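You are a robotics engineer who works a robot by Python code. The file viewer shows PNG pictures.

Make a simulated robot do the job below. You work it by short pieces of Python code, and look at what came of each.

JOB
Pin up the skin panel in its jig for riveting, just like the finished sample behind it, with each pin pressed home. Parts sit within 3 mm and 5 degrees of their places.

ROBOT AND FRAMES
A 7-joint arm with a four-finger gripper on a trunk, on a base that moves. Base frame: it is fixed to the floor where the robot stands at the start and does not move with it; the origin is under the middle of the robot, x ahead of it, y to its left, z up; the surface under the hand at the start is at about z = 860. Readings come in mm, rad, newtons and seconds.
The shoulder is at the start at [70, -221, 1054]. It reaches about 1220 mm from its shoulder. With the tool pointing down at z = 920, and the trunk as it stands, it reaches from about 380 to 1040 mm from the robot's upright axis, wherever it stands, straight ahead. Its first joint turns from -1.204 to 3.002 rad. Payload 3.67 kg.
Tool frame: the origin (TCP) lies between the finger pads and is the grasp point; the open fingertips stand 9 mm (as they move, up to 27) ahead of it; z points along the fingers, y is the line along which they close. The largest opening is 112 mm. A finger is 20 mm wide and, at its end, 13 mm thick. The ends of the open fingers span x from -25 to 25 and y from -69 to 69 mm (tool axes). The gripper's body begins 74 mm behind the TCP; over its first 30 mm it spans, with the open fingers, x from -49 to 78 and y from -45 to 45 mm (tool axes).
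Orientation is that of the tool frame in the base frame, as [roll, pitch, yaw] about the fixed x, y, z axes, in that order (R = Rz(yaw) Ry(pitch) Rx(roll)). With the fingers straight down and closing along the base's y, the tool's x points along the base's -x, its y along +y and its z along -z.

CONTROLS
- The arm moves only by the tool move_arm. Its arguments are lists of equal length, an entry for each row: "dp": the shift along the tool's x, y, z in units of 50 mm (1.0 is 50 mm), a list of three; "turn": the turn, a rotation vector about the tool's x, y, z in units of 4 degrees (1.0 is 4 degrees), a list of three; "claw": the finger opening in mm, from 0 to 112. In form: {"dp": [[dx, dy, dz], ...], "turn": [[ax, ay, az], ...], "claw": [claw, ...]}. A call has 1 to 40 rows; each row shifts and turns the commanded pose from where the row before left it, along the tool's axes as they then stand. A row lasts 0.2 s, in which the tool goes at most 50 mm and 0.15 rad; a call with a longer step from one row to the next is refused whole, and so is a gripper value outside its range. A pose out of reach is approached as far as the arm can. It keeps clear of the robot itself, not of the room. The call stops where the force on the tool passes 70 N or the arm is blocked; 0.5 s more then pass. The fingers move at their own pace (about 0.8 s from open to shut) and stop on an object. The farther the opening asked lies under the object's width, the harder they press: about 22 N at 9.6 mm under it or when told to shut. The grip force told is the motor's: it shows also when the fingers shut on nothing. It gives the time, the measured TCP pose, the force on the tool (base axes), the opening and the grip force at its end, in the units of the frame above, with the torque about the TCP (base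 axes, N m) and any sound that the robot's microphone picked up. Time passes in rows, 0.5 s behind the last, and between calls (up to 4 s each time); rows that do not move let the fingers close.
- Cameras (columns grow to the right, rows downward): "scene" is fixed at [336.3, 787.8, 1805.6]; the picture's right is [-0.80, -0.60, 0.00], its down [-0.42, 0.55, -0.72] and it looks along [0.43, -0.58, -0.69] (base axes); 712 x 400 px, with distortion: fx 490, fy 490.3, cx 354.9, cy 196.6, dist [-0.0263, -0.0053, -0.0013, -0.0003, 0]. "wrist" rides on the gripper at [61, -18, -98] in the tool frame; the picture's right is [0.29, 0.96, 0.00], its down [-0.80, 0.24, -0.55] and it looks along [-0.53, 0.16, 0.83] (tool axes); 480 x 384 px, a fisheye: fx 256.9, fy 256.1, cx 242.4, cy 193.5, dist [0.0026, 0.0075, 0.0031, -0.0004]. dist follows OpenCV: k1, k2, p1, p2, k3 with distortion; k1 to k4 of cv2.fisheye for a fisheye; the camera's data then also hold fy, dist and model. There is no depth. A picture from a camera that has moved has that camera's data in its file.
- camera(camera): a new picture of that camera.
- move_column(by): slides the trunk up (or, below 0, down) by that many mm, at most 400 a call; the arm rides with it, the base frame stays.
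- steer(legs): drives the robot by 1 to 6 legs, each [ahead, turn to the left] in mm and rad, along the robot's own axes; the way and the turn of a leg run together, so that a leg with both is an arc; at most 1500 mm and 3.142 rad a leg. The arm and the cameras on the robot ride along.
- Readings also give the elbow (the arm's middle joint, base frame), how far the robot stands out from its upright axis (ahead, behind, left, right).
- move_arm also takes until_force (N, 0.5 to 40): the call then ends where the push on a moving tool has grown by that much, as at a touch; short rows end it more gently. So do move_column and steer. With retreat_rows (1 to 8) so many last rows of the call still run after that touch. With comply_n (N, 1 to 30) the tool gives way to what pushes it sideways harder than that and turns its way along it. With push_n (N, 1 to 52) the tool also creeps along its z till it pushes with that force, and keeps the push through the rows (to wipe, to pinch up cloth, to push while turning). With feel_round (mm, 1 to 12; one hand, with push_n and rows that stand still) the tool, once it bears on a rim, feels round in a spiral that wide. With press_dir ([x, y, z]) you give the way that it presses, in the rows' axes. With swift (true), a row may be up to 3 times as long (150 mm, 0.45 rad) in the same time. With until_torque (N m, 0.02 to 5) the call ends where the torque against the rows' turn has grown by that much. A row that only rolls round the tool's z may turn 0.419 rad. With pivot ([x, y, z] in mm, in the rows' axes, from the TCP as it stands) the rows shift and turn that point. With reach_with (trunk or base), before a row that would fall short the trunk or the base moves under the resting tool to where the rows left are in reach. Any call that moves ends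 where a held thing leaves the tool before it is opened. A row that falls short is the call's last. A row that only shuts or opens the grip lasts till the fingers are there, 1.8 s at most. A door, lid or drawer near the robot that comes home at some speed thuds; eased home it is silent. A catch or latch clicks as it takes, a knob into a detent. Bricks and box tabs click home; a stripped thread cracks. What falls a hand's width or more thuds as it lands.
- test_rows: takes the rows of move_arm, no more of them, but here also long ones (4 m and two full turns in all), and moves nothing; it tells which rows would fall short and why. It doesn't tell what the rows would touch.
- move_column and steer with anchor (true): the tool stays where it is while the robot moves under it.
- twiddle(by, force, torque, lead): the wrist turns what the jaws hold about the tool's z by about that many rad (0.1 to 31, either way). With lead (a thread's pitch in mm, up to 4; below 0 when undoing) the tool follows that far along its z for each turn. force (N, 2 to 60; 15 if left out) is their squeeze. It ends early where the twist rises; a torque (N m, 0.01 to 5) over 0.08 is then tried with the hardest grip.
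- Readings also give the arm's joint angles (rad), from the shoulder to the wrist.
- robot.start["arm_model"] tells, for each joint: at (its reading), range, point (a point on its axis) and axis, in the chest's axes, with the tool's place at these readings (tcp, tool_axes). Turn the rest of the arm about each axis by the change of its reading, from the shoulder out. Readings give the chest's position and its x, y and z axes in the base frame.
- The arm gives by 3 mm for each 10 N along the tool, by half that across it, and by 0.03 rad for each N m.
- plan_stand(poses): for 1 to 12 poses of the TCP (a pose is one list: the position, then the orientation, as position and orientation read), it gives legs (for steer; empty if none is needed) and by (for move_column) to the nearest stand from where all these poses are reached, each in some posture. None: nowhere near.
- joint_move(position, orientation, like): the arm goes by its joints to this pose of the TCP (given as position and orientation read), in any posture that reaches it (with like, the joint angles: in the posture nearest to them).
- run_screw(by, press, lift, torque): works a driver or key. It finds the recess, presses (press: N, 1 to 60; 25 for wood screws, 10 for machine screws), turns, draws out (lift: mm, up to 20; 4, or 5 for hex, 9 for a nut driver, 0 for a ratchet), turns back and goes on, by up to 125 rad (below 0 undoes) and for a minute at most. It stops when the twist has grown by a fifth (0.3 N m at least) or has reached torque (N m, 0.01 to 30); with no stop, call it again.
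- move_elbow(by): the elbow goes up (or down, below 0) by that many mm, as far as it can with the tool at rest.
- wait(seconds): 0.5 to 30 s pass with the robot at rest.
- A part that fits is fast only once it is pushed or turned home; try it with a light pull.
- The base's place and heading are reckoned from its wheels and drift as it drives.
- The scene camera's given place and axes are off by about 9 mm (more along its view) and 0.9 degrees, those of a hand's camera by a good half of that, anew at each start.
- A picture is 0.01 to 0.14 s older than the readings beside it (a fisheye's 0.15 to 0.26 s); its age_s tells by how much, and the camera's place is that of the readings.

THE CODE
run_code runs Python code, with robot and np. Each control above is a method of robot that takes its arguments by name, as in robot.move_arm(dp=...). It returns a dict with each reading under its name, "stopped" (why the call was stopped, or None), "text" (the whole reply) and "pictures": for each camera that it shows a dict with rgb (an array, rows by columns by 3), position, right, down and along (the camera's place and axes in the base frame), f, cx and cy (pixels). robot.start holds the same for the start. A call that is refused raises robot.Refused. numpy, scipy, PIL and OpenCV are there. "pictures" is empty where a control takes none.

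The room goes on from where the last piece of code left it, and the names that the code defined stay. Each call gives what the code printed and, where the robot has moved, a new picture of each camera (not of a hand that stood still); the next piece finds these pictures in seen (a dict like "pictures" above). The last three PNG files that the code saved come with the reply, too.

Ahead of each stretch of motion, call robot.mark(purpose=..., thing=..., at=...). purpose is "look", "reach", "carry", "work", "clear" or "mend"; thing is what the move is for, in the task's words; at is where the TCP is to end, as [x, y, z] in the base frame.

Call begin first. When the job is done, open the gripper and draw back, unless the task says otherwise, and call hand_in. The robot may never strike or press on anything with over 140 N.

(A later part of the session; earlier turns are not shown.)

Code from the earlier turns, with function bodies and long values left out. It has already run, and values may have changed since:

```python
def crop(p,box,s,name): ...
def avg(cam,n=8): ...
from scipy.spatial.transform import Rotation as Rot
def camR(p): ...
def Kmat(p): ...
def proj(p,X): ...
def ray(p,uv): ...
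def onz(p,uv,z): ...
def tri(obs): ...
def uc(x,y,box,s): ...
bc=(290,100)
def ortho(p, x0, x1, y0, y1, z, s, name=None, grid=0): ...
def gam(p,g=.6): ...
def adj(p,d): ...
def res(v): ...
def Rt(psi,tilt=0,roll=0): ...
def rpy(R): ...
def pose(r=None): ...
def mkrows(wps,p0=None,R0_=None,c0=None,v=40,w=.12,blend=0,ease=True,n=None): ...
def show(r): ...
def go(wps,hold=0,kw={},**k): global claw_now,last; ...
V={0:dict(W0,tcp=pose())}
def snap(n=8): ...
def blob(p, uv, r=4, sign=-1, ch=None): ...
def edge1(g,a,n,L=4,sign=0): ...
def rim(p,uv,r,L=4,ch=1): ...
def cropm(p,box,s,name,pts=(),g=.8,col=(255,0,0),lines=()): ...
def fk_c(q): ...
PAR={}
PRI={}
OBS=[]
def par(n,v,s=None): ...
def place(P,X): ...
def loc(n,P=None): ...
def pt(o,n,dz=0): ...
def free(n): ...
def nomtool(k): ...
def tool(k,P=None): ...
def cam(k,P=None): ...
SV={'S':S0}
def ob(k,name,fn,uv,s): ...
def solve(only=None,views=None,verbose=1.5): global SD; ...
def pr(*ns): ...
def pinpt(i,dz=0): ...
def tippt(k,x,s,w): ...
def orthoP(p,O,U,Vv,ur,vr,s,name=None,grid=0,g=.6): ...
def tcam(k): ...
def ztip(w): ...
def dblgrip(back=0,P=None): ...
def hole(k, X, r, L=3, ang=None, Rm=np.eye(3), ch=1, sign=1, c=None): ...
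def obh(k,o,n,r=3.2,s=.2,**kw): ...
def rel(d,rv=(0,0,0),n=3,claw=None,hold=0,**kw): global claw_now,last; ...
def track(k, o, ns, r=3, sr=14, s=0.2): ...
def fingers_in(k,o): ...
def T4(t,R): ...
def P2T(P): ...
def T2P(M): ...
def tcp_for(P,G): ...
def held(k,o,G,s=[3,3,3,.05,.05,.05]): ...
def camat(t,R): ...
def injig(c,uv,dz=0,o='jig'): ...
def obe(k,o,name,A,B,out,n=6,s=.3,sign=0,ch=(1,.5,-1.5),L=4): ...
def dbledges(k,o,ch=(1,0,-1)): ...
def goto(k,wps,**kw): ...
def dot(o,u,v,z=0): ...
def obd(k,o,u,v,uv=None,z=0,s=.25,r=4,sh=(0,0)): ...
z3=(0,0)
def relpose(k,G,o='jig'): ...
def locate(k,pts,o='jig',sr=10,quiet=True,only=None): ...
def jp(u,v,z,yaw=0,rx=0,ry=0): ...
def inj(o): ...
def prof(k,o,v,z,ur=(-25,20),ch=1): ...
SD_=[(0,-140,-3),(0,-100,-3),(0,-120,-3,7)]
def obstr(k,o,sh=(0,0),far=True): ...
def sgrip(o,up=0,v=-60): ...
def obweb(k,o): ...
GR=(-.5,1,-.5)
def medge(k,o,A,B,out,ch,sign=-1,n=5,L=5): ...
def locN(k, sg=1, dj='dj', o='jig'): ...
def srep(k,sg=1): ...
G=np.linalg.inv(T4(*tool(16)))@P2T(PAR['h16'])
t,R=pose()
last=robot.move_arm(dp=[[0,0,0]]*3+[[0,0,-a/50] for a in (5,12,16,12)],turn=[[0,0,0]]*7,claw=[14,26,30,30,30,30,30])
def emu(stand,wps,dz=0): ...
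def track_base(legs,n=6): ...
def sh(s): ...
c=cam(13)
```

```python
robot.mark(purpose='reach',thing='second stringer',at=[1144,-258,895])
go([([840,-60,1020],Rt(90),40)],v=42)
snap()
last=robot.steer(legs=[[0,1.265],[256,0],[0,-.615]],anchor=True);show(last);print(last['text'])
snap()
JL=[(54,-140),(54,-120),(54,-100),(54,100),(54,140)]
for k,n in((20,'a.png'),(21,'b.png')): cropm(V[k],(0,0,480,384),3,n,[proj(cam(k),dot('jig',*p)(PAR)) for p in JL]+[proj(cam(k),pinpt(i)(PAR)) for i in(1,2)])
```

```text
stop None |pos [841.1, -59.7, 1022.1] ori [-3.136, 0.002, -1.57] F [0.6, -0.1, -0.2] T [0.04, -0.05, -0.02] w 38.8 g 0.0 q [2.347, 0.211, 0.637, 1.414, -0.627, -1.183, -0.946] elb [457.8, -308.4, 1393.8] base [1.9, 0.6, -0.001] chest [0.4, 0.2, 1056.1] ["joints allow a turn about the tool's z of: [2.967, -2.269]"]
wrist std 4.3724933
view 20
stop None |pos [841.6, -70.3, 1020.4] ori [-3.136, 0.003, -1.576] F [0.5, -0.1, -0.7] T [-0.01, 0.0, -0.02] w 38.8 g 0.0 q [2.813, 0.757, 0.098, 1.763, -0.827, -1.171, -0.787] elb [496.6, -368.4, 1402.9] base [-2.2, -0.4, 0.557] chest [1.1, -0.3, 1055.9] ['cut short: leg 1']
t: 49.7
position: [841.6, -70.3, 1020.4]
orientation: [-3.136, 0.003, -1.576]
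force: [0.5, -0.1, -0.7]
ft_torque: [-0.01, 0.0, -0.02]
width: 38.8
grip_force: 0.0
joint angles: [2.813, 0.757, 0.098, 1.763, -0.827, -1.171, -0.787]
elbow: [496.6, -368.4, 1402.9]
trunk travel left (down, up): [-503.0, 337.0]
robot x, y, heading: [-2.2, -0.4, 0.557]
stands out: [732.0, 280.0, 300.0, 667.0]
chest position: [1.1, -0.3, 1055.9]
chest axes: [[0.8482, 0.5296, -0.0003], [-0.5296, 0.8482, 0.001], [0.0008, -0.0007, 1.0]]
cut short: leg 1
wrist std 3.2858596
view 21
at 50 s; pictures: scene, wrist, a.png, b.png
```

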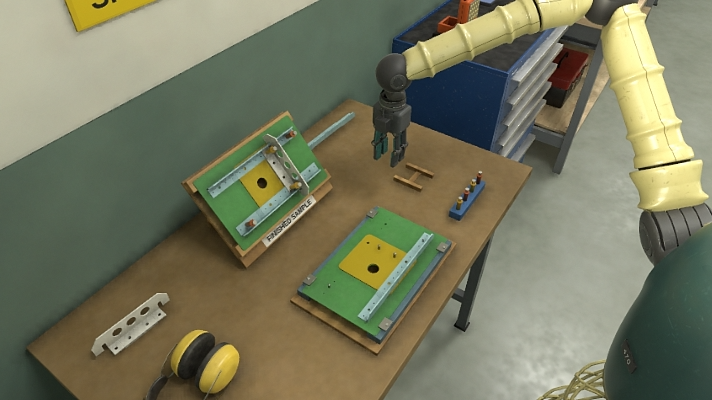

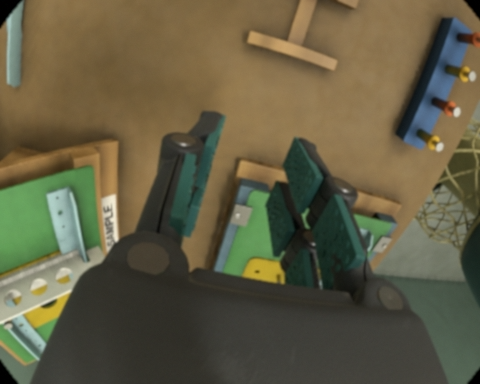

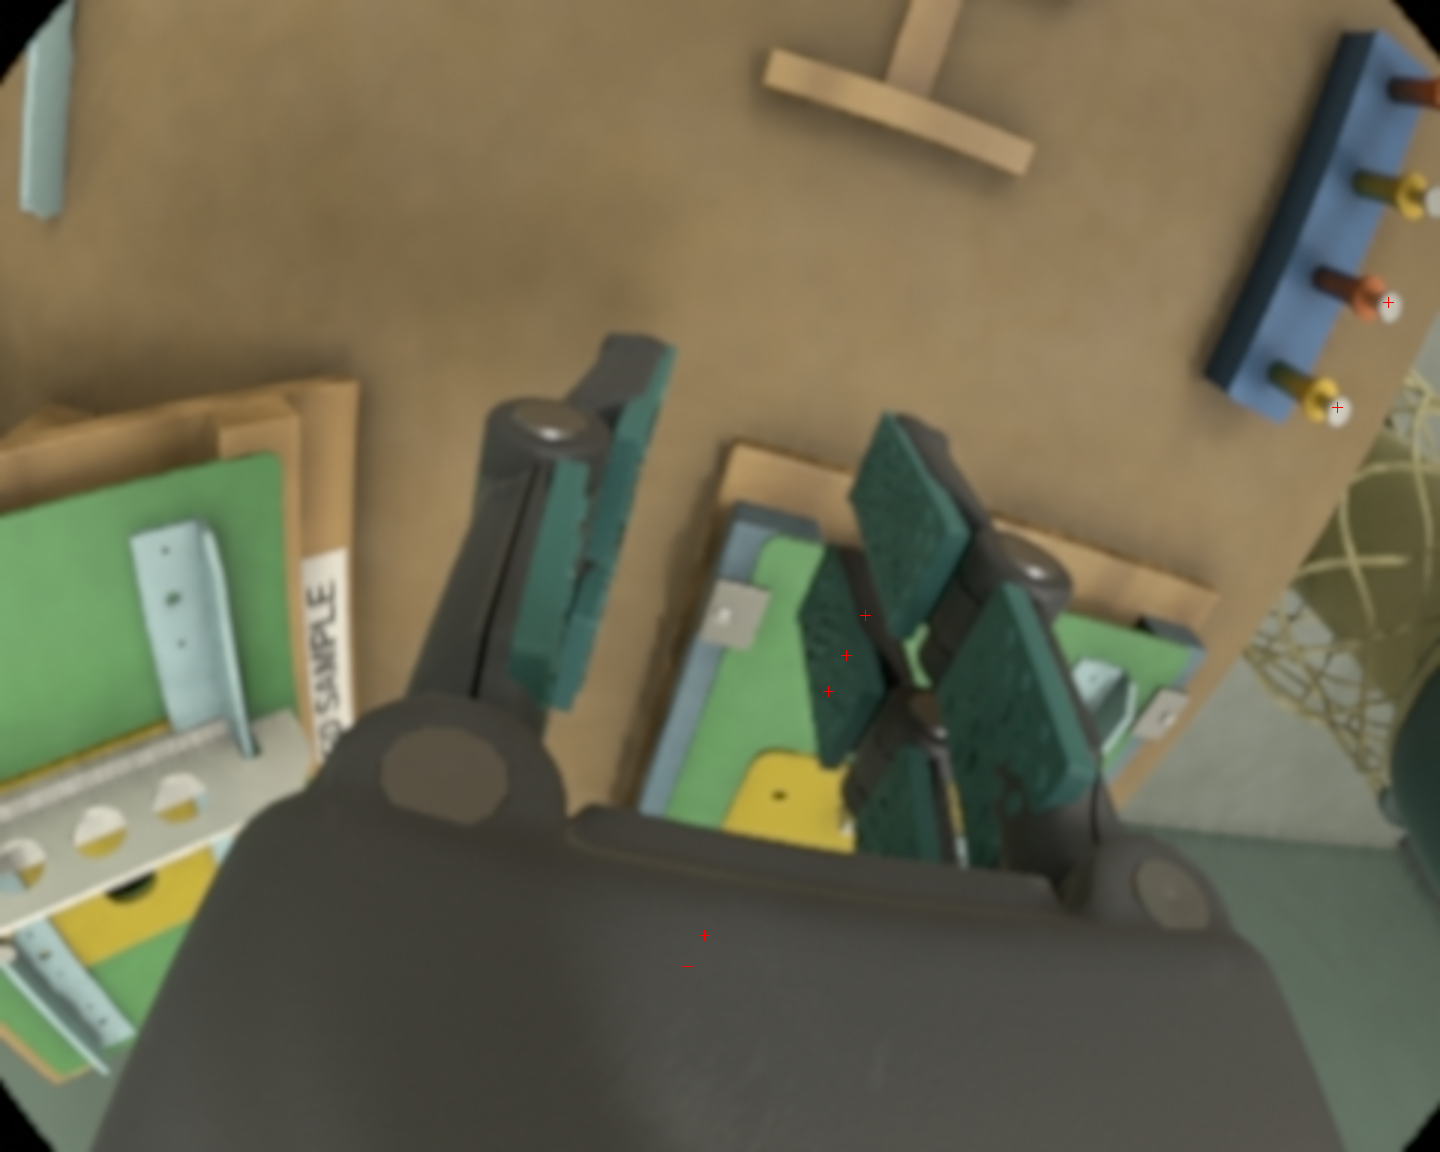

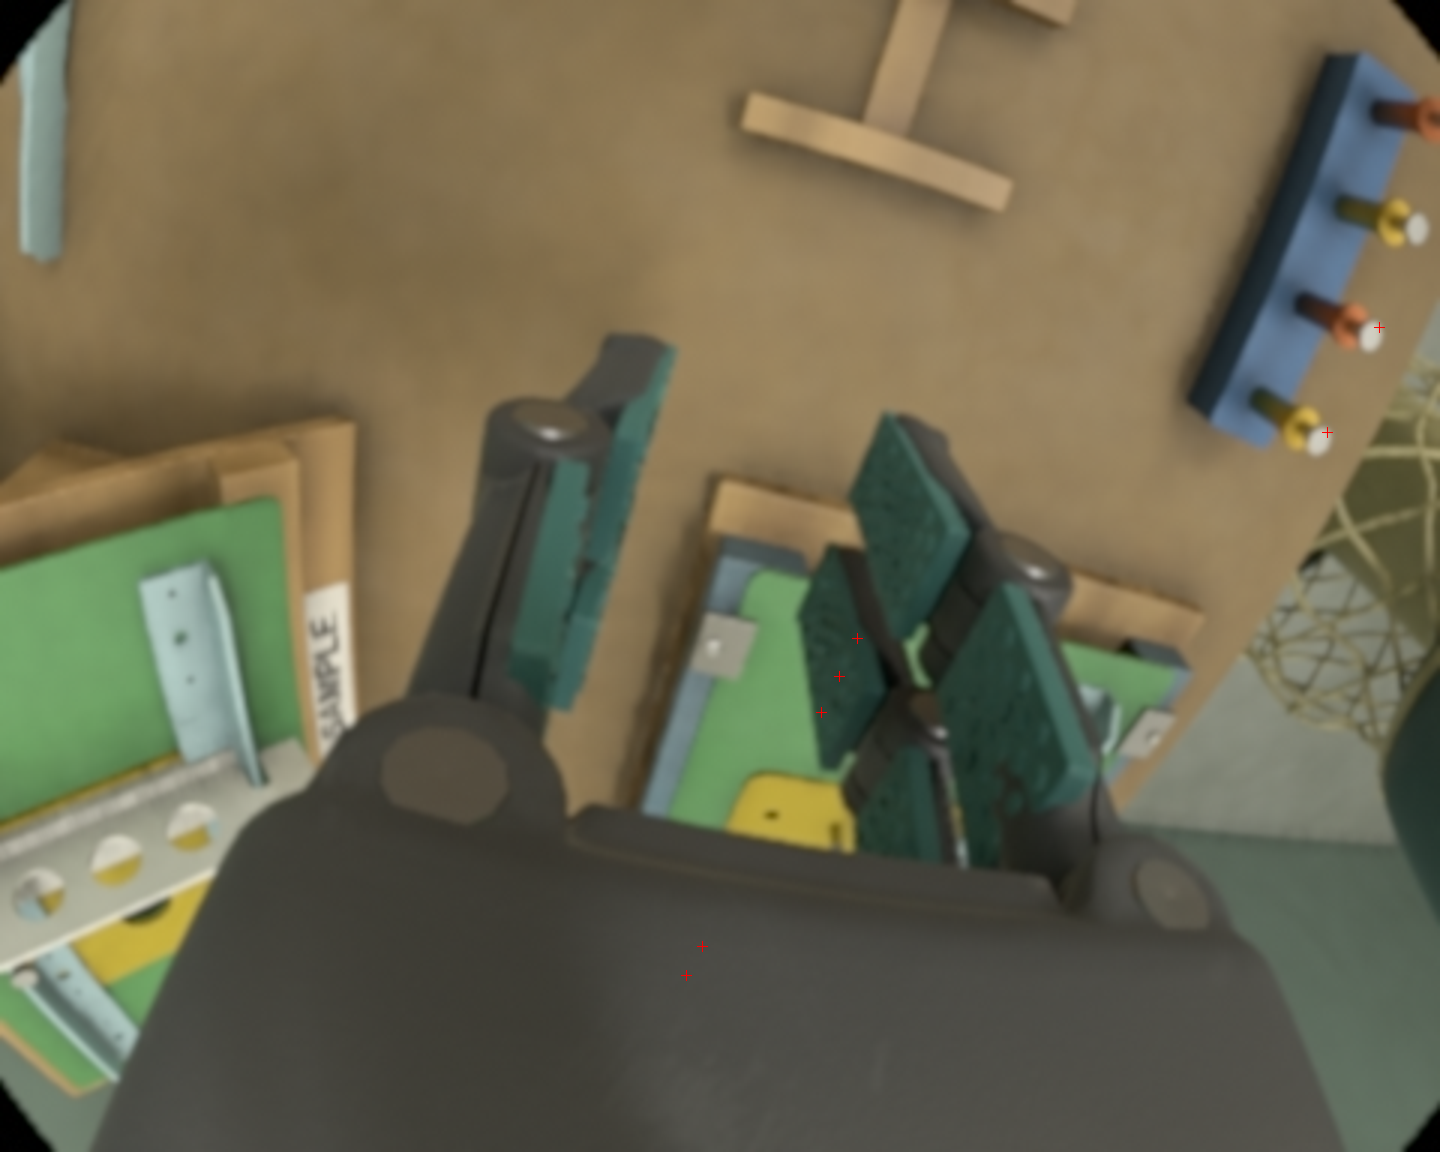

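```python
c=cam('S');print('bench back edge',onz(c,[uc(345,3,bc,6),uc(70,200,bc,6),[27,347]],857))
last=robot.steer(legs=[[70,0]]);show(last)
snap()
wps=[([1040,-225,985],Rt(89.5),34),([1140,-258,935],Rt(89.3),30)]
print(robot.test_rows(**mkrows(wps+[([1146,-258,890],None)]))['text'])
cropm(V[22],(0,0,480,384),3,'a.png',[proj(cam(22),dot('jig',*p)(PAR)) for p in JL]+[proj(cam(22),pinpt(i)(PAR)) for i in(1,2)]+[proj(cam(22),dot('dj',54,-38)(PAR))])
```

```text
bench back edge [[1217.95 -405.7   857.  ]
 [1223.2  -161.6   857.  ]
 [1204.4   770.92  857.  ]]
stop None |pos [899.4, -30.1, 1021.1] ori [-3.136, 0.003, -1.574] F [0.6, 0.8, 0.2] T [-0.03, -0.03, 0.0] w 38.8 g 0.0 q [2.813, 0.756, 0.098, 1.763, -0.827, -1.173, -0.787] elb [559.0, -327.3, 1406.9] base [61.2, 38.3, 0.554] chest [60.9, 37.7, 1054.4] []
wrist std 1.8845218
view 22
every row is in reach
at 51 s; pictures: scene, wrist, a.png
```

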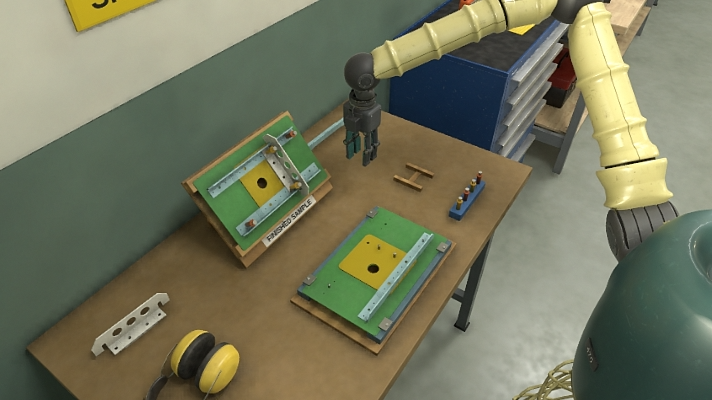

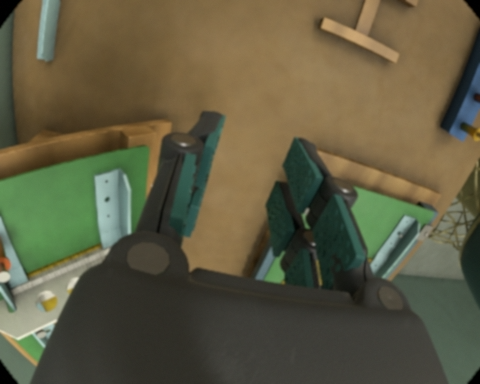

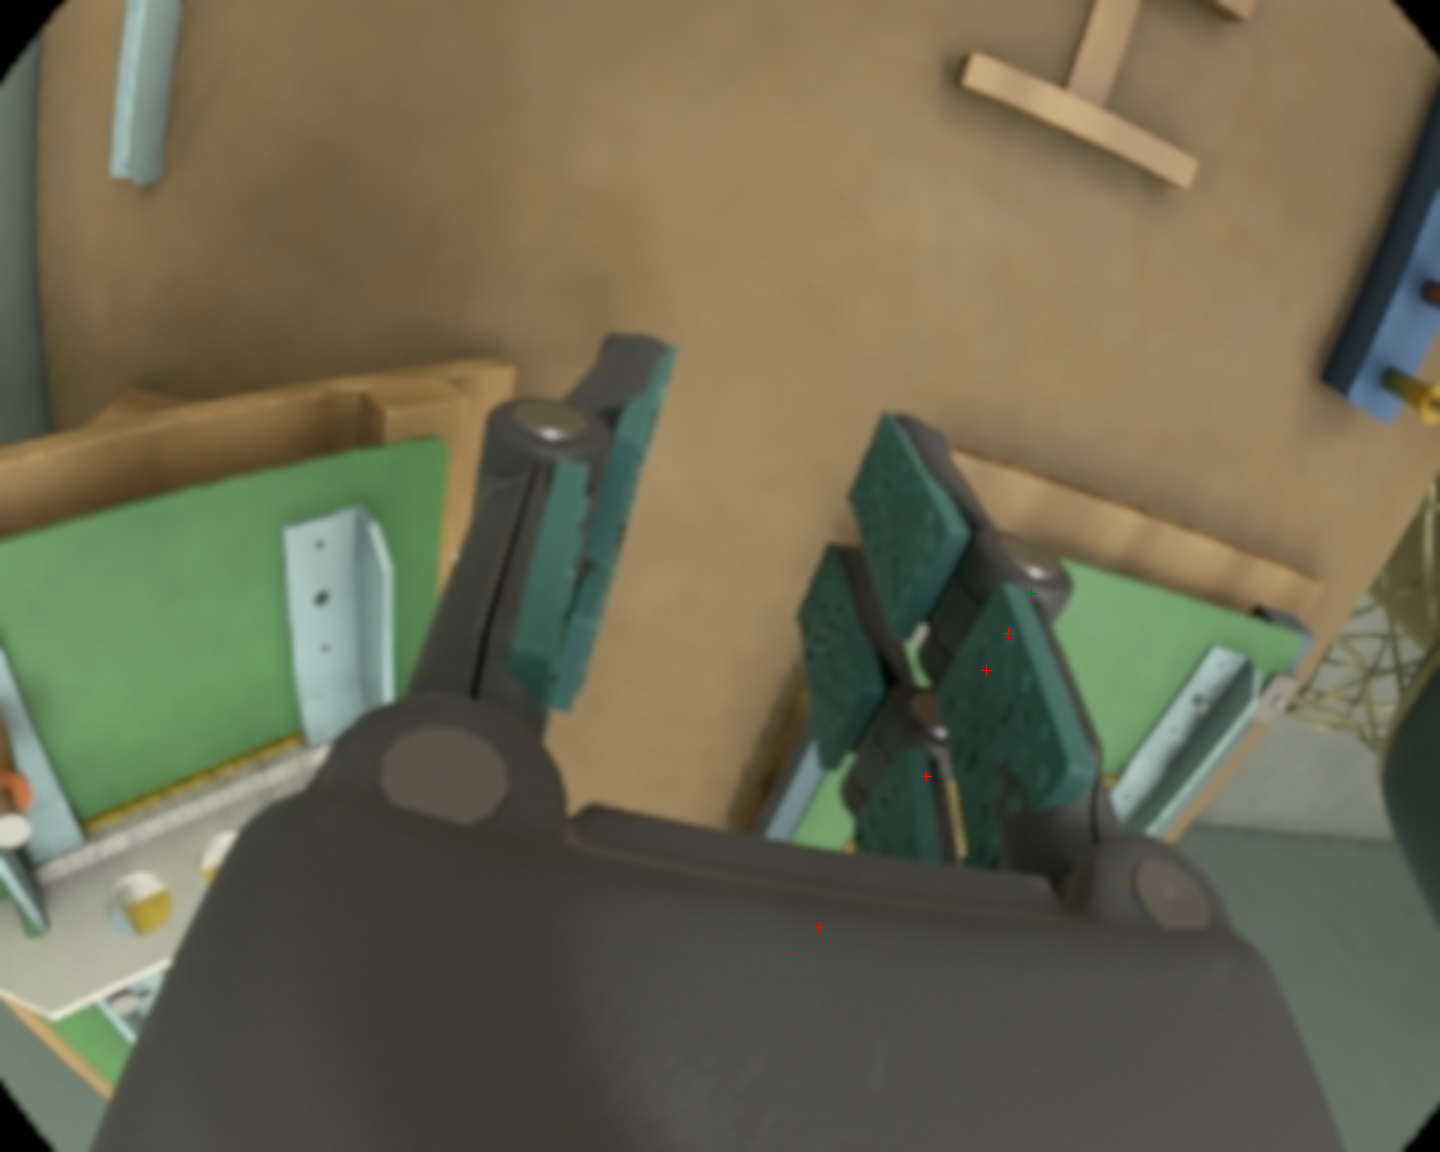

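```python
DR=np.eye(4)
_nom=nomtool
def nomtool(k):
    t,R=_nom(k);D=V[k].get('DR',np.eye(4));return D[:3,:3]@t+D[:3,3],D[:3,:3]@R
def snap(n=8):
    k=max(V)+1;V[k]=dict(avg('wrist',n),tcp=pose(),width=last['width'],DR=DR.copy());print('view',k);return k
def setdrift(k):
    global DR
    t,R=_nom(k);t2,R2=tool(k);yaw=Rot.from_matrix(R2@R.T).as_rotvec()[2];Rz=Rot.from_euler('z',yaw).as_matrix();d=t2-Rz@t;d[2]=0;DR=T4(d,Rz);print('drift at tool',t2-t,'yaw %.4f'%yaw)
pairs=[((772,48),(972,53),868.5),((1037,146),(1198,162),868.5),((1022,178),(1187,191),868.5),((762,82),(960,87),868.5),((1219,596),(1323,583),866),((358,380),(516,368),866),((1207,376),(1324,379),856)]
for i,(a,b,z) in enumerate(pairs):
    X=onz(cam(20),uc(*a,z3,3),z);ob(22,'L%d'%i,lambda P,X=X:X,uc(*b,z3,3),.8)
obd(22,'sN',0,-140,uc(1224,664,z3,3),z=-3,r=3,s=.5)
PRI['v22'][1][:]=[15,15,1,.003,.003,.03];solve(['v22'],[22]);pr('v22');setdrift(22)
goto(22,[([1020,-215,1000],Rt(89.5),34),([1136,-258,932],Rt(89.3),30)],v=40,blend=1.5)
k=snap();cropm(V[k],(0,0,480,384),3,'a.png')
```

```text
22 sN 0 -140 [406.51 221.38] d [-1.63  4.08]
cost 4.6 n 16
v22 [2.4473, -8.2867, 0.1379, -0.0005, -0.0004, 0.0109] +- [0.624, 0.695, 0.665, 0.002, 0.003, 0.003]
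drift at tool [ 2.45 -8.29  0.14] yaw -0.0109
stop None |pos [1134.6, -241.8, 934.9] ori [-3.139, -0.003, -1.575] F [0.2, -0.1, 0.0] T [-0.03, -0.01, 0.0] w 31.7 g 0.0 q [2.361, 0.899, 0.18, 1.016, -0.782, -1.295, -1.34] elb [667.9, -316.5, 1262.7] base [60.9, 38.2, 0.554] chest [61.6, 35.3, 1056.1] ["joints allow a turn about the tool's z of: [5.061, -1.745]"]
wrist std 3.7319162
view 23
at 55 s; pictures: scene, wrist, a.png
```

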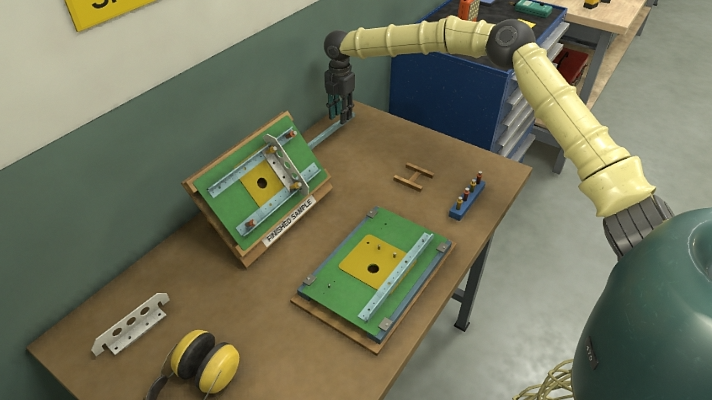

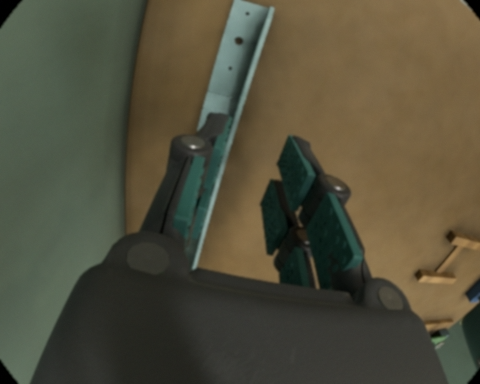

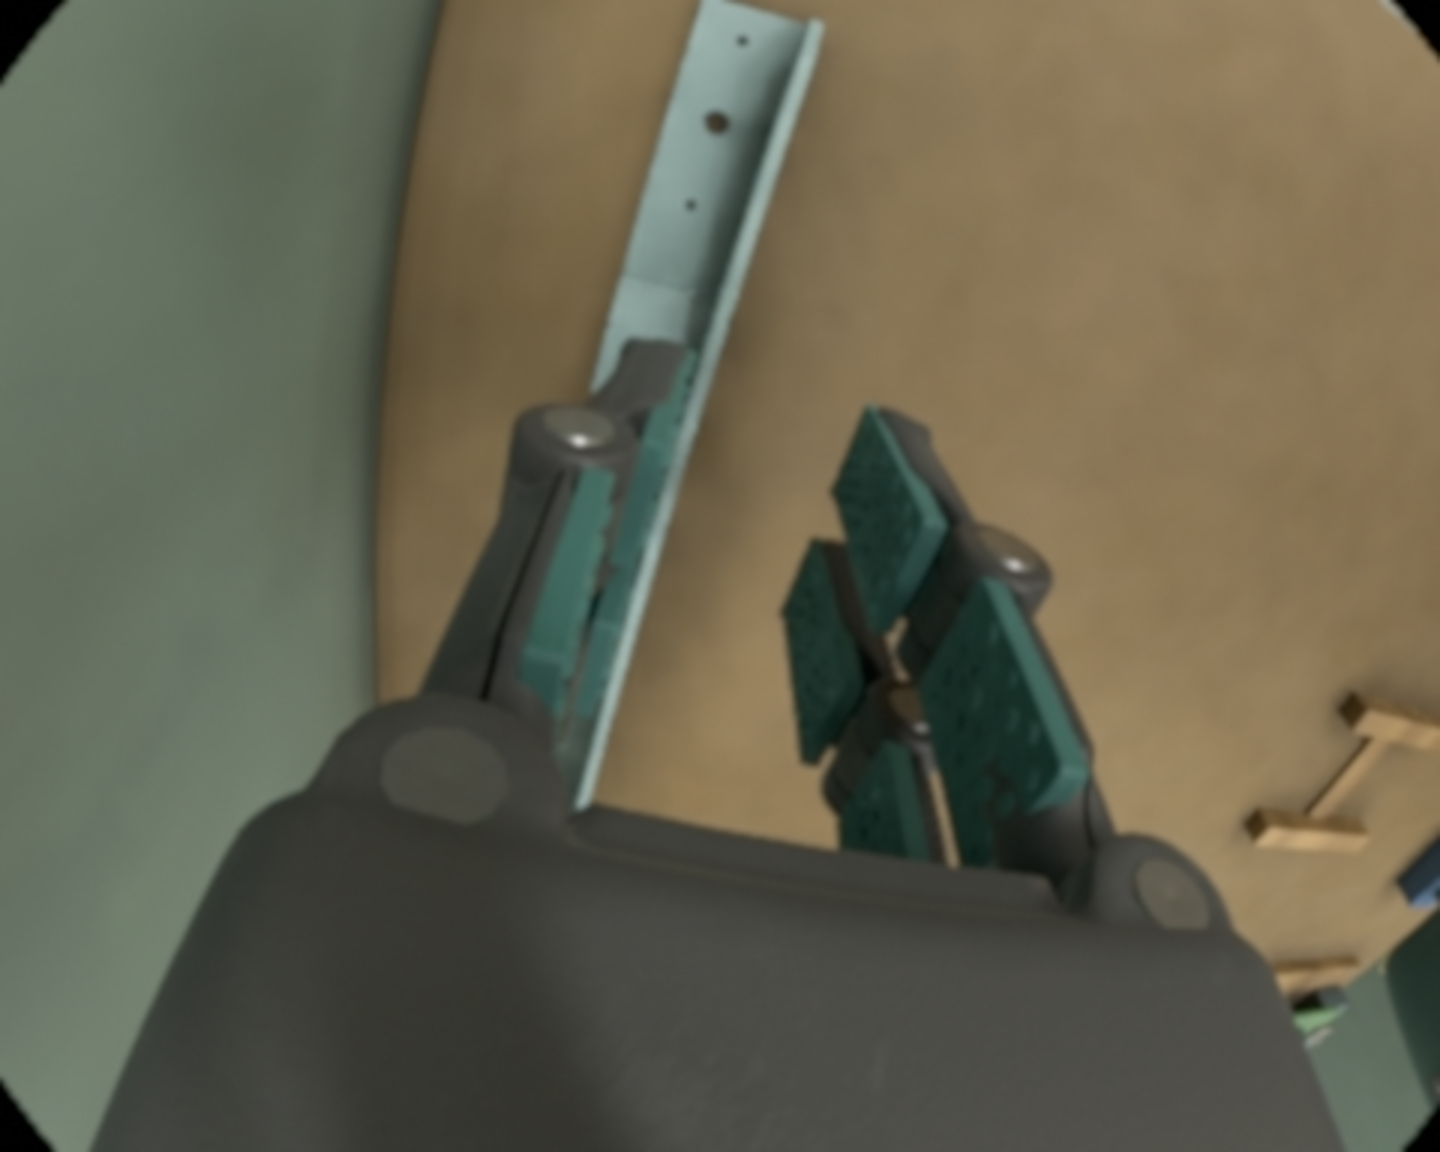

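```python
c=cam(23);z=PAR['sA'][2]
a=onz(c,uc(716,122,z3,3),z-3);w1=onz(c,uc(790,100,z3,3),z+16);w2=onz(c,uc(586,790,z3,3),z+16);d=(w2-w1)/np.linalg.norm(w2-w1)
par('sB',[*(a+d*120)[:2],z,np.arctan2(-d[0],d[1])],[10,10,1.5,.1]);obstr(23,'sB');obweb(23,'sB');solve(['sB'],[23]);pr('sB');prof(23,'sB',-110,16)
print('wall foot',onz(c,[uc(412,150,z3,3),uc(377,600,z3,3)],z-6))
t,R=sgrip('sB',1);print(t)
goto(23,[(t+[0,0,22],R,28),(t,R,26)],v=12,blend=.7)
k=snap()
cropm(V[k],(100,0,400,300),4,'a.png',[proj(cam(k),dot('sB',*p[:3])(PAR)) for p in SD_+[(0,38,0)]])
```

```text
23 sB 0 -140 [247.02  13.17] d [ 0.07 -0.18]
23 sB 0 -100 [229.79  67.88] d [-0.3   0.49]
hole [238.4   40.41] 2.5734336847390433 0.08144210762074496
web [0.65 0.55 0.59 0.52 0.32 0.45 0.33]
cost 1.9 n 13
sB [1160.3283, -198.5761, 863.3248, -0.0103] +- [0.167, 0.108, 0.82, 0.001]
23 -110 cam [  -5.66 -117.11  177.95] [(-15.2, 44), (-11.8, -53), (-5.4, 14), (-2.6, 7), (9.3, -38)]
wall foot [[1229.35 -297.54  855.3 ]
 [1226.69 -162.31  855.3 ]]
[1146.11 -258.43  897.32]
stop None |pos [1146.2, -252.6, 894.7] ori [3.139, 0.003, -1.569] F [-0.3, 0.1, -0.1] T [0.0, 0.01, -0.02] w 26.0 g 0.0 q [2.265, 0.906, 0.208, 0.951, -0.749, -1.269, -1.395] elb [685.6, -309.8, 1237.4] base [60.9, 38.2, 0.554] chest [61.6, 35.4, 1056.1] ["joints allow a turn about the tool's z of: [4.887, -1.745]"]
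wrist std 2.5331068
view 24
at 57 s; pictures: scene, wrist, a.png
```

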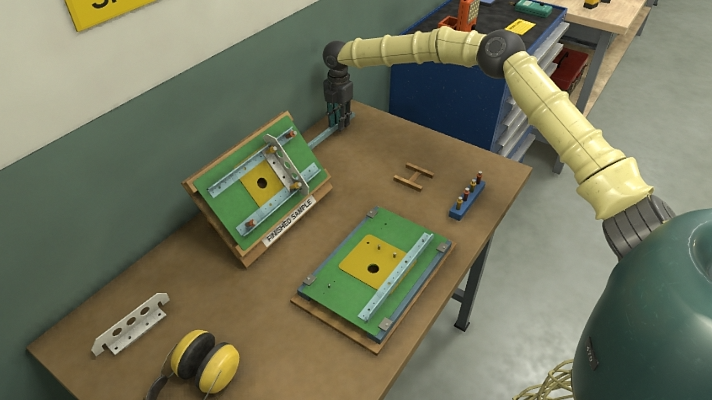

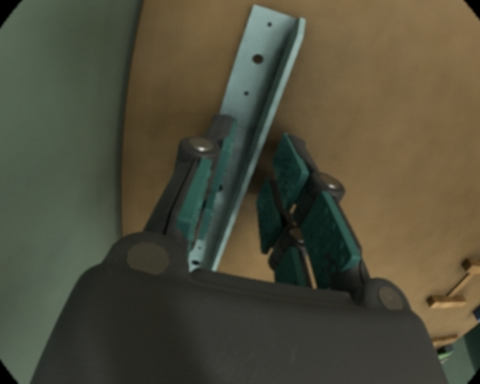

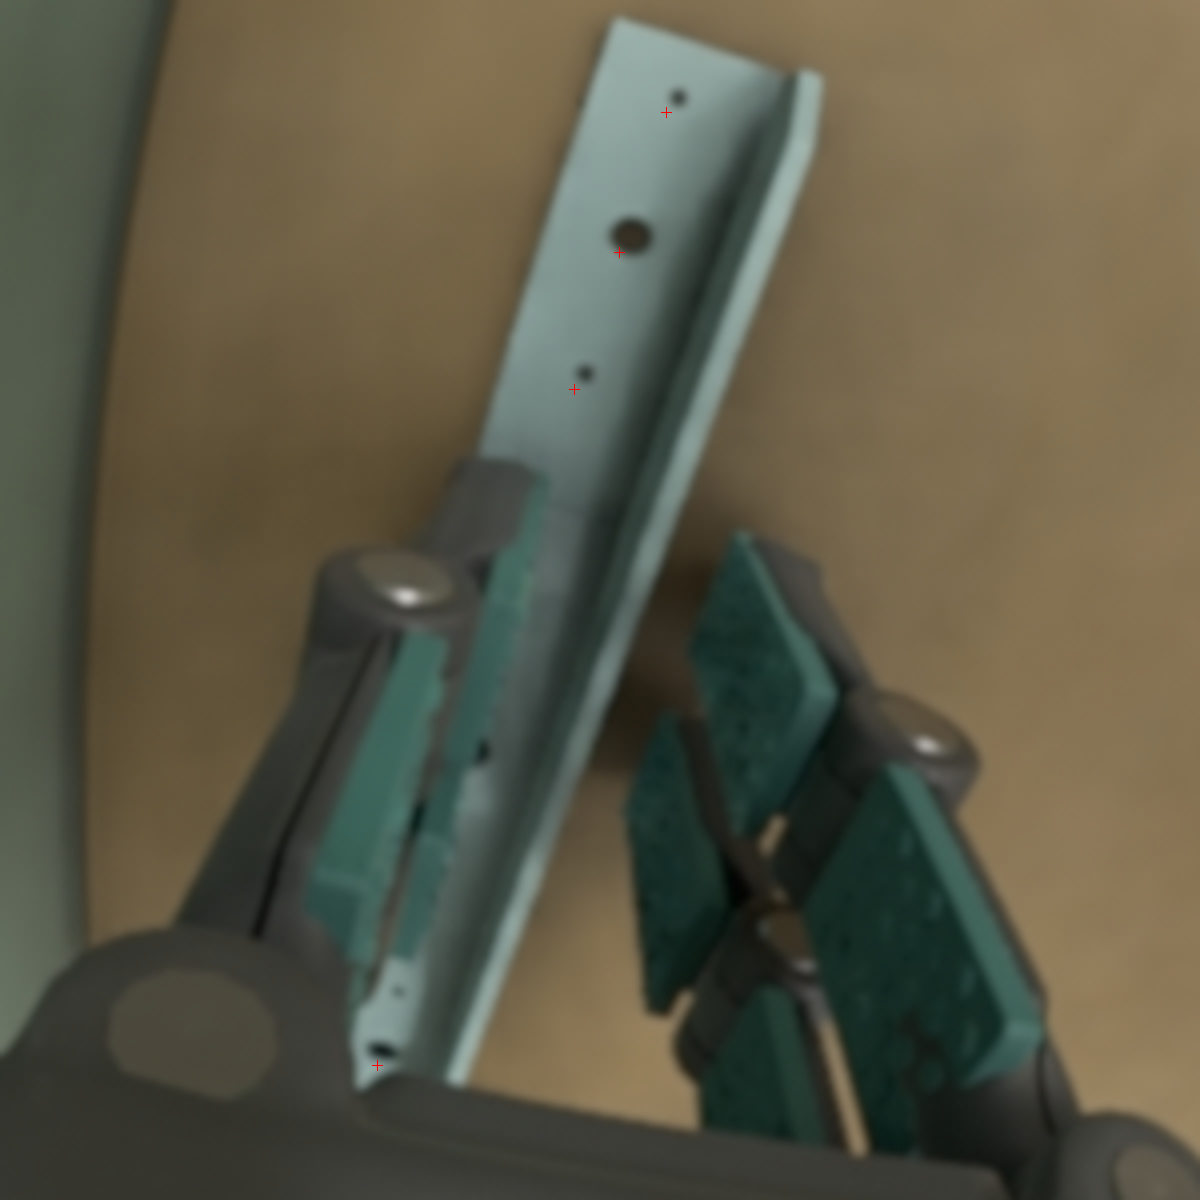

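```python
obstr(24,'sB',(3,-4));obd(24,'sB',0,38,uc(382,1050,(100,0),4),r=4,s=.4);obweb(24,'sB');solve(['sB','v23','v24'],[23,24]);pr('sB')
t,R=tool(24);t2,R2=sgrip('sB',1,-62);print(R.T@(t2-t))
goto(24,[(t2,R2,0)],n=3,hold=2)
k=snap()
locate(k,SD_,'sB');obstr(k,'sB');OBS[:]=[o for o in OBS if not(o[0]==k and o[1]=='sB_0_-120')];obweb(k,'sB');solve(['v%d'%k],[k])
G=np.linalg.inv(T4(*tool(k)))@P2T(PAR['sB']);print(np.round(G,4).tolist())
t,R=tool(k)
wpsB=[(t+[-5,-3,75],R),([1060,-265,975],Rt(80)),([865,-190,985],Rt(0)),tcp_for(jp(58,-40,60,-np.pi+.08),G),tcp_for(jp(54,0,30,np.pi),G)]
print(robot.test_rows(**mkrows(wpsB,p0=t,R0_=R,v=80,w=.3))['text'])
```

```text
24 sB 0 -140 [269.13  24.01] d [ 2.9  -3.65]
24 sB 0 -100 [245.83  92.94] d [ 2.59 -4.02]
hole [257.38  58.61] 2.5880485487955185 0.0670121058965494
24 sB 0 38 [174.19 260.13] d [-19.73  -5.64]
web [1.32 1.18 1.11 1.03 0.22 0.2  0.83]
cost 117.4 n 28
  res 24 sB_0_38 [20.86  2.47]
  res 24 sBweb [-0.03  0.01 -0.01 -0.04 -0.1  -0.1  -0.75]
sB [1160.0828, -199.8115, 862.303, -0.0122] +- [0.52, 0.507, 0.643, 0.002]
[-0.59  1.19 -1.07]
stop None |pos [1146.7, -252.1, 894.6] ori [-3.141, 0.0, -1.566] F [0.3, 0.7, 0.0] T [0.06, 0.02, -0.03] w 3.2 g 18.3 q [2.271, 0.906, 0.204, 0.96, -0.754, -1.262, -1.389] elb [680.4, -312.2, 1237.5] base [60.9, 38.2, 0.554] chest [61.6, 35.3, 1056.1] ['mean force: [-0.41, -0.23, 0.06]', "joints allow a turn about the tool's z of: [4.887, -1.745]"]
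wrist std 3.5830607
view 25
cost 12.1 n 6
  res 25 sB_0_-120 [2.21 1.07]
25 sB 0 -140 [266.9   24.88] d [0.08 0.01]
25 sB 0 -100 [243.91  93.94] d [0.2  0.24]
hole [255.38  59.37] 2.585655557072681 0.03319139946088346
web [0.39 0.46 0.42 0.36 0.66 0.58 0.62]
cost 4.3 n 13
[[0.0034, -1.0, -0.0003, -63.1927], [-1.0, -0.0034, -0.0004, -13.4918], [0.0004, 0.0003, -1.0, 32.2806], [0.0, 0.0, 0.0, 1.0]]
every row is in reach
at 58 s; pictures: scene, wrist
```

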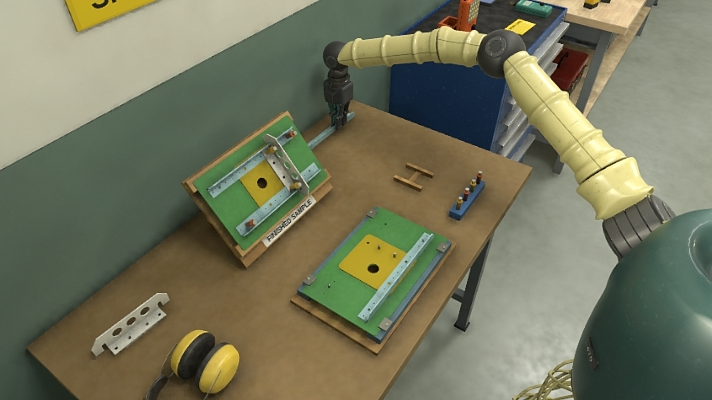

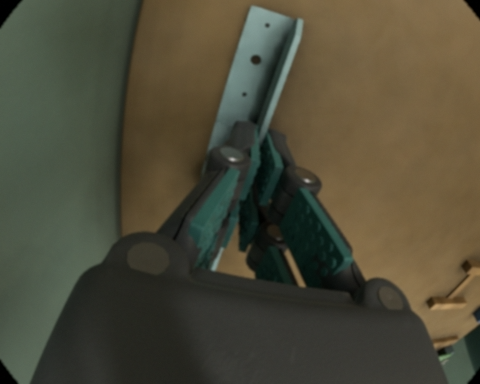

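```python
def sim(rows,t,R):
    out=[]
    for d,w in zip(rows['dp'],rows['turn']):
        t=t+R@np.array(d)*50;R=R@Rot.from_rotvec(np.radians(np.array(w)*4)).as_matrix();out.append((t,R))
    return out
t,R=tool(25);rows=mkrows(wpsB,p0=t,R0_=R,v=36,w=.125,blend=1.2)
E=np.array([(T4(*q)@G@[0,148,-6,1])[:3] for q in sim(rows,t,R)]);print(len(E),E.round(0).tolist())
assert E[:,0].max()<1190 and not((E[:,0]>940)&(E[:,1]>-40)).any()
robot.mark(purpose='carry',thing='second stringer',at=tcp_for(jp(54,0,6,np.pi),G)[0].tolist())
goto(25,wpsB,v=36,w=.125,blend=1.2)
k=snap();held(k,'h26',G,[1,1,1,.01,.01,.005])
cropm(V[k],(0,0,480,384),3,'a.png',[proj(cam(k),dot('h26',*p[:3])(PAR)) for p in SD_]+[proj(cam(k),dot('sN',0,v,0 if abs(v)<70 else -3)(PAR)) for v in(-56,-38,-19,0,19,56,100,120,140)])
```

```text
31 [[1161.0, -52.0, 868.0], [1160.0, -53.0, 892.0], [1148.0, -54.0, 918.0], [1138.0, -56.0, 932.0], [1122.0, -57.0, 935.0], [1117.0, -59.0, 937.0], [1122.0, -63.0, 938.0], [1128.0, -69.0, 939.0], [1132.0, -77.0, 940.0], [1134.0, -88.0, 941.0], [1133.0, -102.0, 942.0], [1130.0, -117.0, 943.0], [1125.0, -134.0, 943.0], [1116.0, -152.0, 944.0], [1104.0, -171.0, 945.0], [1089.0, -189.0, 946.0], [1075.0, -197.0, 946.0], [1061.0, -196.0, 946.0], [1047.0, -190.0, 946.0], [1029.0, -182.0, 946.0], [1008.0, -172.0, 946.0], [984.0, -161.0, 946.0], [958.0, -148.0, 946.0], [930.0, -132.0, 945.0], [900.0, -114.0, 945.0], [869.0, -93.0, 945.0], [836.0, -69.0, 945.0], [804.0, -42.0, 943.0], [779.0, -13.0, 934.0], [770.0, 7.0, 922.0], [766.0, 16.0, 915.0]]
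stop None |pos [774.5, 237.2, 954.4] ori [3.137, -0.002, 1.596] F [0.6, -0.3, -1.0] T [0.05, 0.02, -0.04] w 3.2 g 19.0 q [2.628, -0.225, -0.166, 1.874, 0.386, -0.81, 1.798] elb [415.0, 129.7, 1479.0] base [60.9, 38.2, 0.554] chest [60.5, 38.1, 1055.4] ["joints allow a turn about the tool's z of: [0.0, -5.934]"]
wrist std 3.6651106
view 26
at 65 s; pictures: scene, wrist, a.png
```

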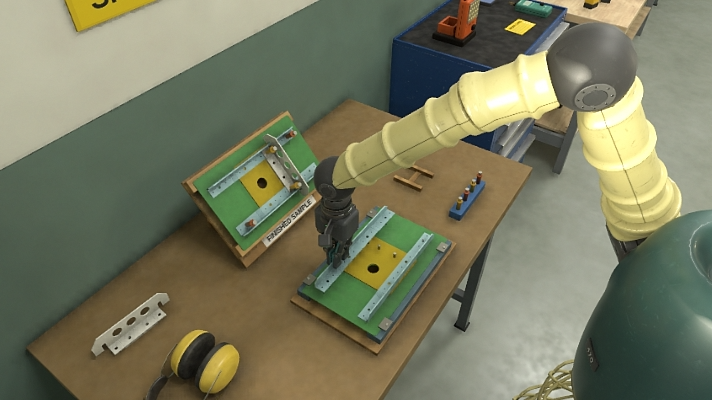

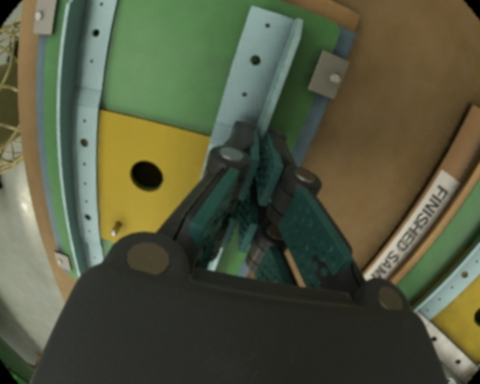

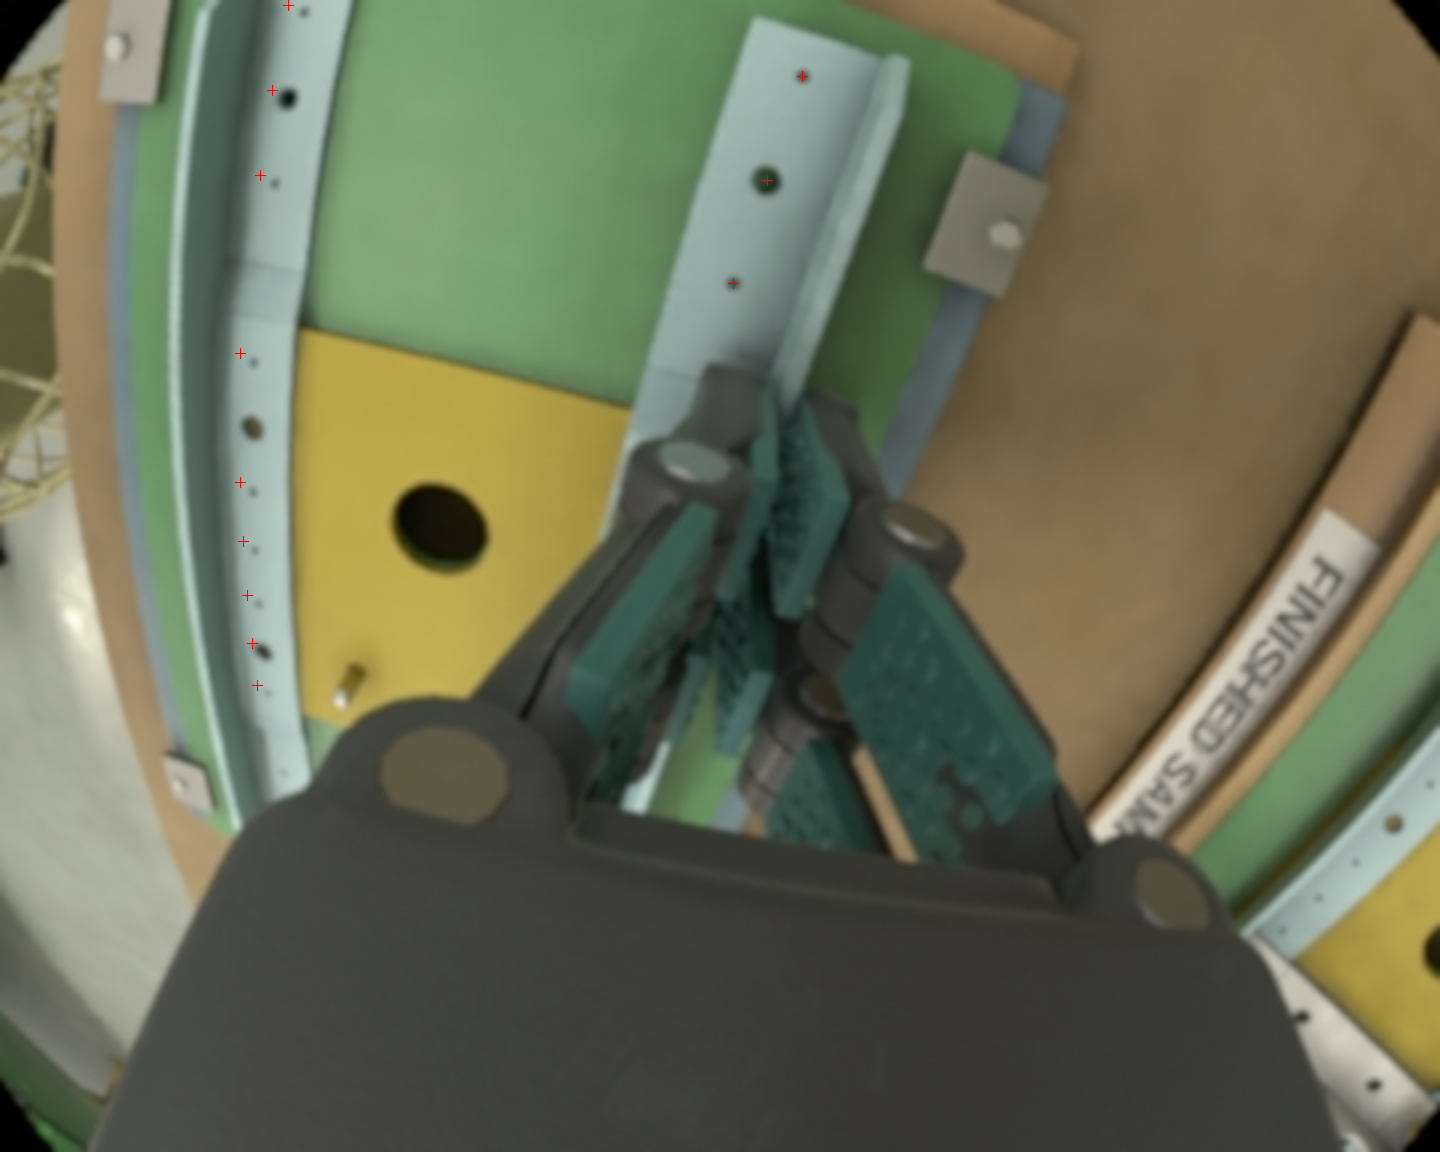

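```python
SN=[(0,v,0 if abs(v)<70 else -3) for v in(-19,0,19,56,100)]
def locF(k,wide=False,only=()):
    locate(k,SN,'sN')
    if wide: PRI['v%d'%k][1][:]=[8,8,1.5,.002,.002,.02];solve(['v%d'%k],[k])
    obe(k,'jig','en',[100,105,0],[100,72,0],[1,0,0],4,sign=-1,ch=GR,L=5)
    obe(k,'jig','ee',[62,164,0],[88,164,0],[0,1,0],3,sign=-1,ch=GR,L=5)
    obe(k,'jig','ef',[-100,100,0],[-100,-60,0],[-1,0,0],6,sign=-1,ch=GR,L=2.5)
    obh(k,'dj','big',13.7,.3,ch=0)
    solve(['v%d'%k]+list(only),[k]);pr('v%d'%k)
par('sN',jp(-53.8,-.15,6.4,-.001)[:4],[.3,.3,.4,.003])
locF(26,True,['sN']);print(inj('sN'));setdrift(26)
held(26,'h26',G,[1,1,1,.01,.01,.005]);obstr(26,'h26');obweb(26,'h26');solve(['h26'],[26]);G=np.linalg.inv(T4(*tool(26)))@P2T(PAR['h26']);srep(26,-1)
goto(26,[tcp_for(jp(54,0,19,np.pi),G)],n=3)
k=snap();locF(k);srep(k,-1)
cropm(V[k],(225,10,305,100),10,'a.png',[proj(cam(k),pt('jig','FL','dh2')(PAR))],g=.7)
```

```text
cost 4299.1 n 10
  res 26 sN_0_-19 [-148.3  -149.81]
  res 26 sN_0_0 [  8.16 130.71]
  res 26 sN_0_19 [ 21.35 111.83]
  res 26 sN_0_56 [ 1.37 -9.01]
  res 26 sN_0_100 [ -0.3  -58.21]
cost 4106.0 n 10
  res 26 sN_0_-19 [-155.43 -150.18]
  res 26 sN_0_0 [  2.3  132.36]
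  res 26 sN_0_19 [ 16.77 115.77]
  res 26 sN_0_56 [-0.76  0.06]
  res 26 sN_0_100 [ -0.1  -42.78]
26 jig en [ 0.99 -4.09  0.57  1.46]
26 jig ee [ 3.01 -1.13 -0.71]
26 jig ef [-1.21  1.3   1.82 -2.5   0.36 -1.25]
26 dj big [119.83 189.67] d [-0.5   0.62] r 11.95 rms 1.61
cost 4160.6 n 25
  res 26 sN_0_-19 [-155.67 -150.16]
  res 26 sN_0_0 [  2.1  132.41]
  res 26 sN_0_19 [ 16.62 115.84]
  res 26 sN_0_56 [-0.82  0.16]
  res 26 sN_0_100 [ -0.01 -42.67]
  res 26 jigen [-0.4   4.6  -0.08 -1.01]
  res 26 jigee [-3.38  0.67  0.23]
  res 26 jigef [-1.33  1.    1.49 -2.71  0.05 -1.54]
v26 [12.5677, 33.1548, 5.0708, 0.0023, -0.0007, -0.0895] +- [0.254, 0.24, 0.353, 0.002, 0.002, 0.002]
[-53.9421, -0.1049, 6.0256, -0.0024, 0.0, 0.0]
drift at tool [17.93 26.21  5.07] yaw 0.0787
26 h26 0 -140 [267.11  25.07] d [0.05 0.14]
26 h26 0 -100 [243.98  94.04] d [-0.03  0.19]
hole [254.97  59.77] 2.538966259155645 0.049149258217545136
web [-0.3  -0.12 -0.13 -0.16 -0.21 -0.31 -0.16]
cost 4134.3 n 38
  res 26 sN_0_-19 [-155.67 -150.16]
  res 26 sN_0_0 [  2.1  132.41]
  res 26 sN_0_19 [ 16.62 115.84]
  res 26 sN_0_56 [-0.82  0.16]
  res 26 sN_0_100 [ -0.01 -42.67]
  res 26 jigen [-0.4   4.6  -0.08 -1.01]
  res 26 jigee [-3.38  0.67  0.23]
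  res 26 jigef [-1.33  1.    1.49 -2.71  0.05 -1.54]
rel [76.3822, 34.3569, 36.2869, -3.0563, -0.0015, 0.0035] dowel hole [12.16 33.92 36.47] pin hole [32.6  34.79 36.1 ]
stop None |pos [754.7, 201.7, 938.4] ori [-3.137, 0.02, 1.516] F [-0.5, -2.0, 5.2] T [-0.41, 0.16, 0.03] w 3.2 g 19.3 q [2.644, -0.234, -0.19, 1.958, 0.407, -0.775, 1.824] elb [406.5, 128.7, 1484.6] base [60.9, 38.2, 0.554] chest [60.3, 38.1, 1055.4] ["joints allow a turn about the tool's z of: [0.0, -6.109]"]
wrist std 4.400886
view 27
cost 3058.7 n 10
  res 27 sN_0_-19 [-5.89 42.9 ]
  res 27 sN_0_0 [  4.95 144.59]
  res 27 sN_0_19 [-5.74 80.95]
  res 27 sN_0_56 [ 13.54 -33.17]
  res 27 sN_0_100 [   0.22 -128.02]
27 jig en [ 5.   5.   5.  -0.2]
27 jig ee [-5.   -2.45  4.08]
27 jig ef [-2.5   1.83 -1.5  -0.23 -2.5  -2.5 ]
27 dj big [140.27 175.87] d [2.83 1.34] r 11.47 rms 1.39
cost 3157.6 n 25
  res 27 sN_0_-19 [-3.76 44.67]
  res 27 sN_0_0 [  7.13 146.46]
  res 27 sN_0_19 [-3.51 82.9 ]
  res 27 sN_0_56 [ 15.84 -31.16]
  res 27 sN_0_100 [   2.55 -126.22]
  res 27 jigen [-0.94 -1.05 -1.16  3.86]
  res 27 jigee [ 3.58  1.1  -5.28]
  res 27 jigef [-0.62  3.35  0.15  1.29 -1.01 -1.1 ]
  res 27 djbig [-0.17  0.83]
v27 [2.0128, 0.757, 3.1521, 0.0022, -0.0061, -0.0008] +- [0.2, 0.264, 0.282, 0.002, 0.002, 0.002]
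rel [55.3109, -0.7085, 19.9076, -3.1366, 0.0252, -0.0058] dowel hole [ 0.7  -0.75 16.88] pin hole [ 1.92 -0.67 22.93]
at 66 s; pictures: scene, wrist, a.png
```

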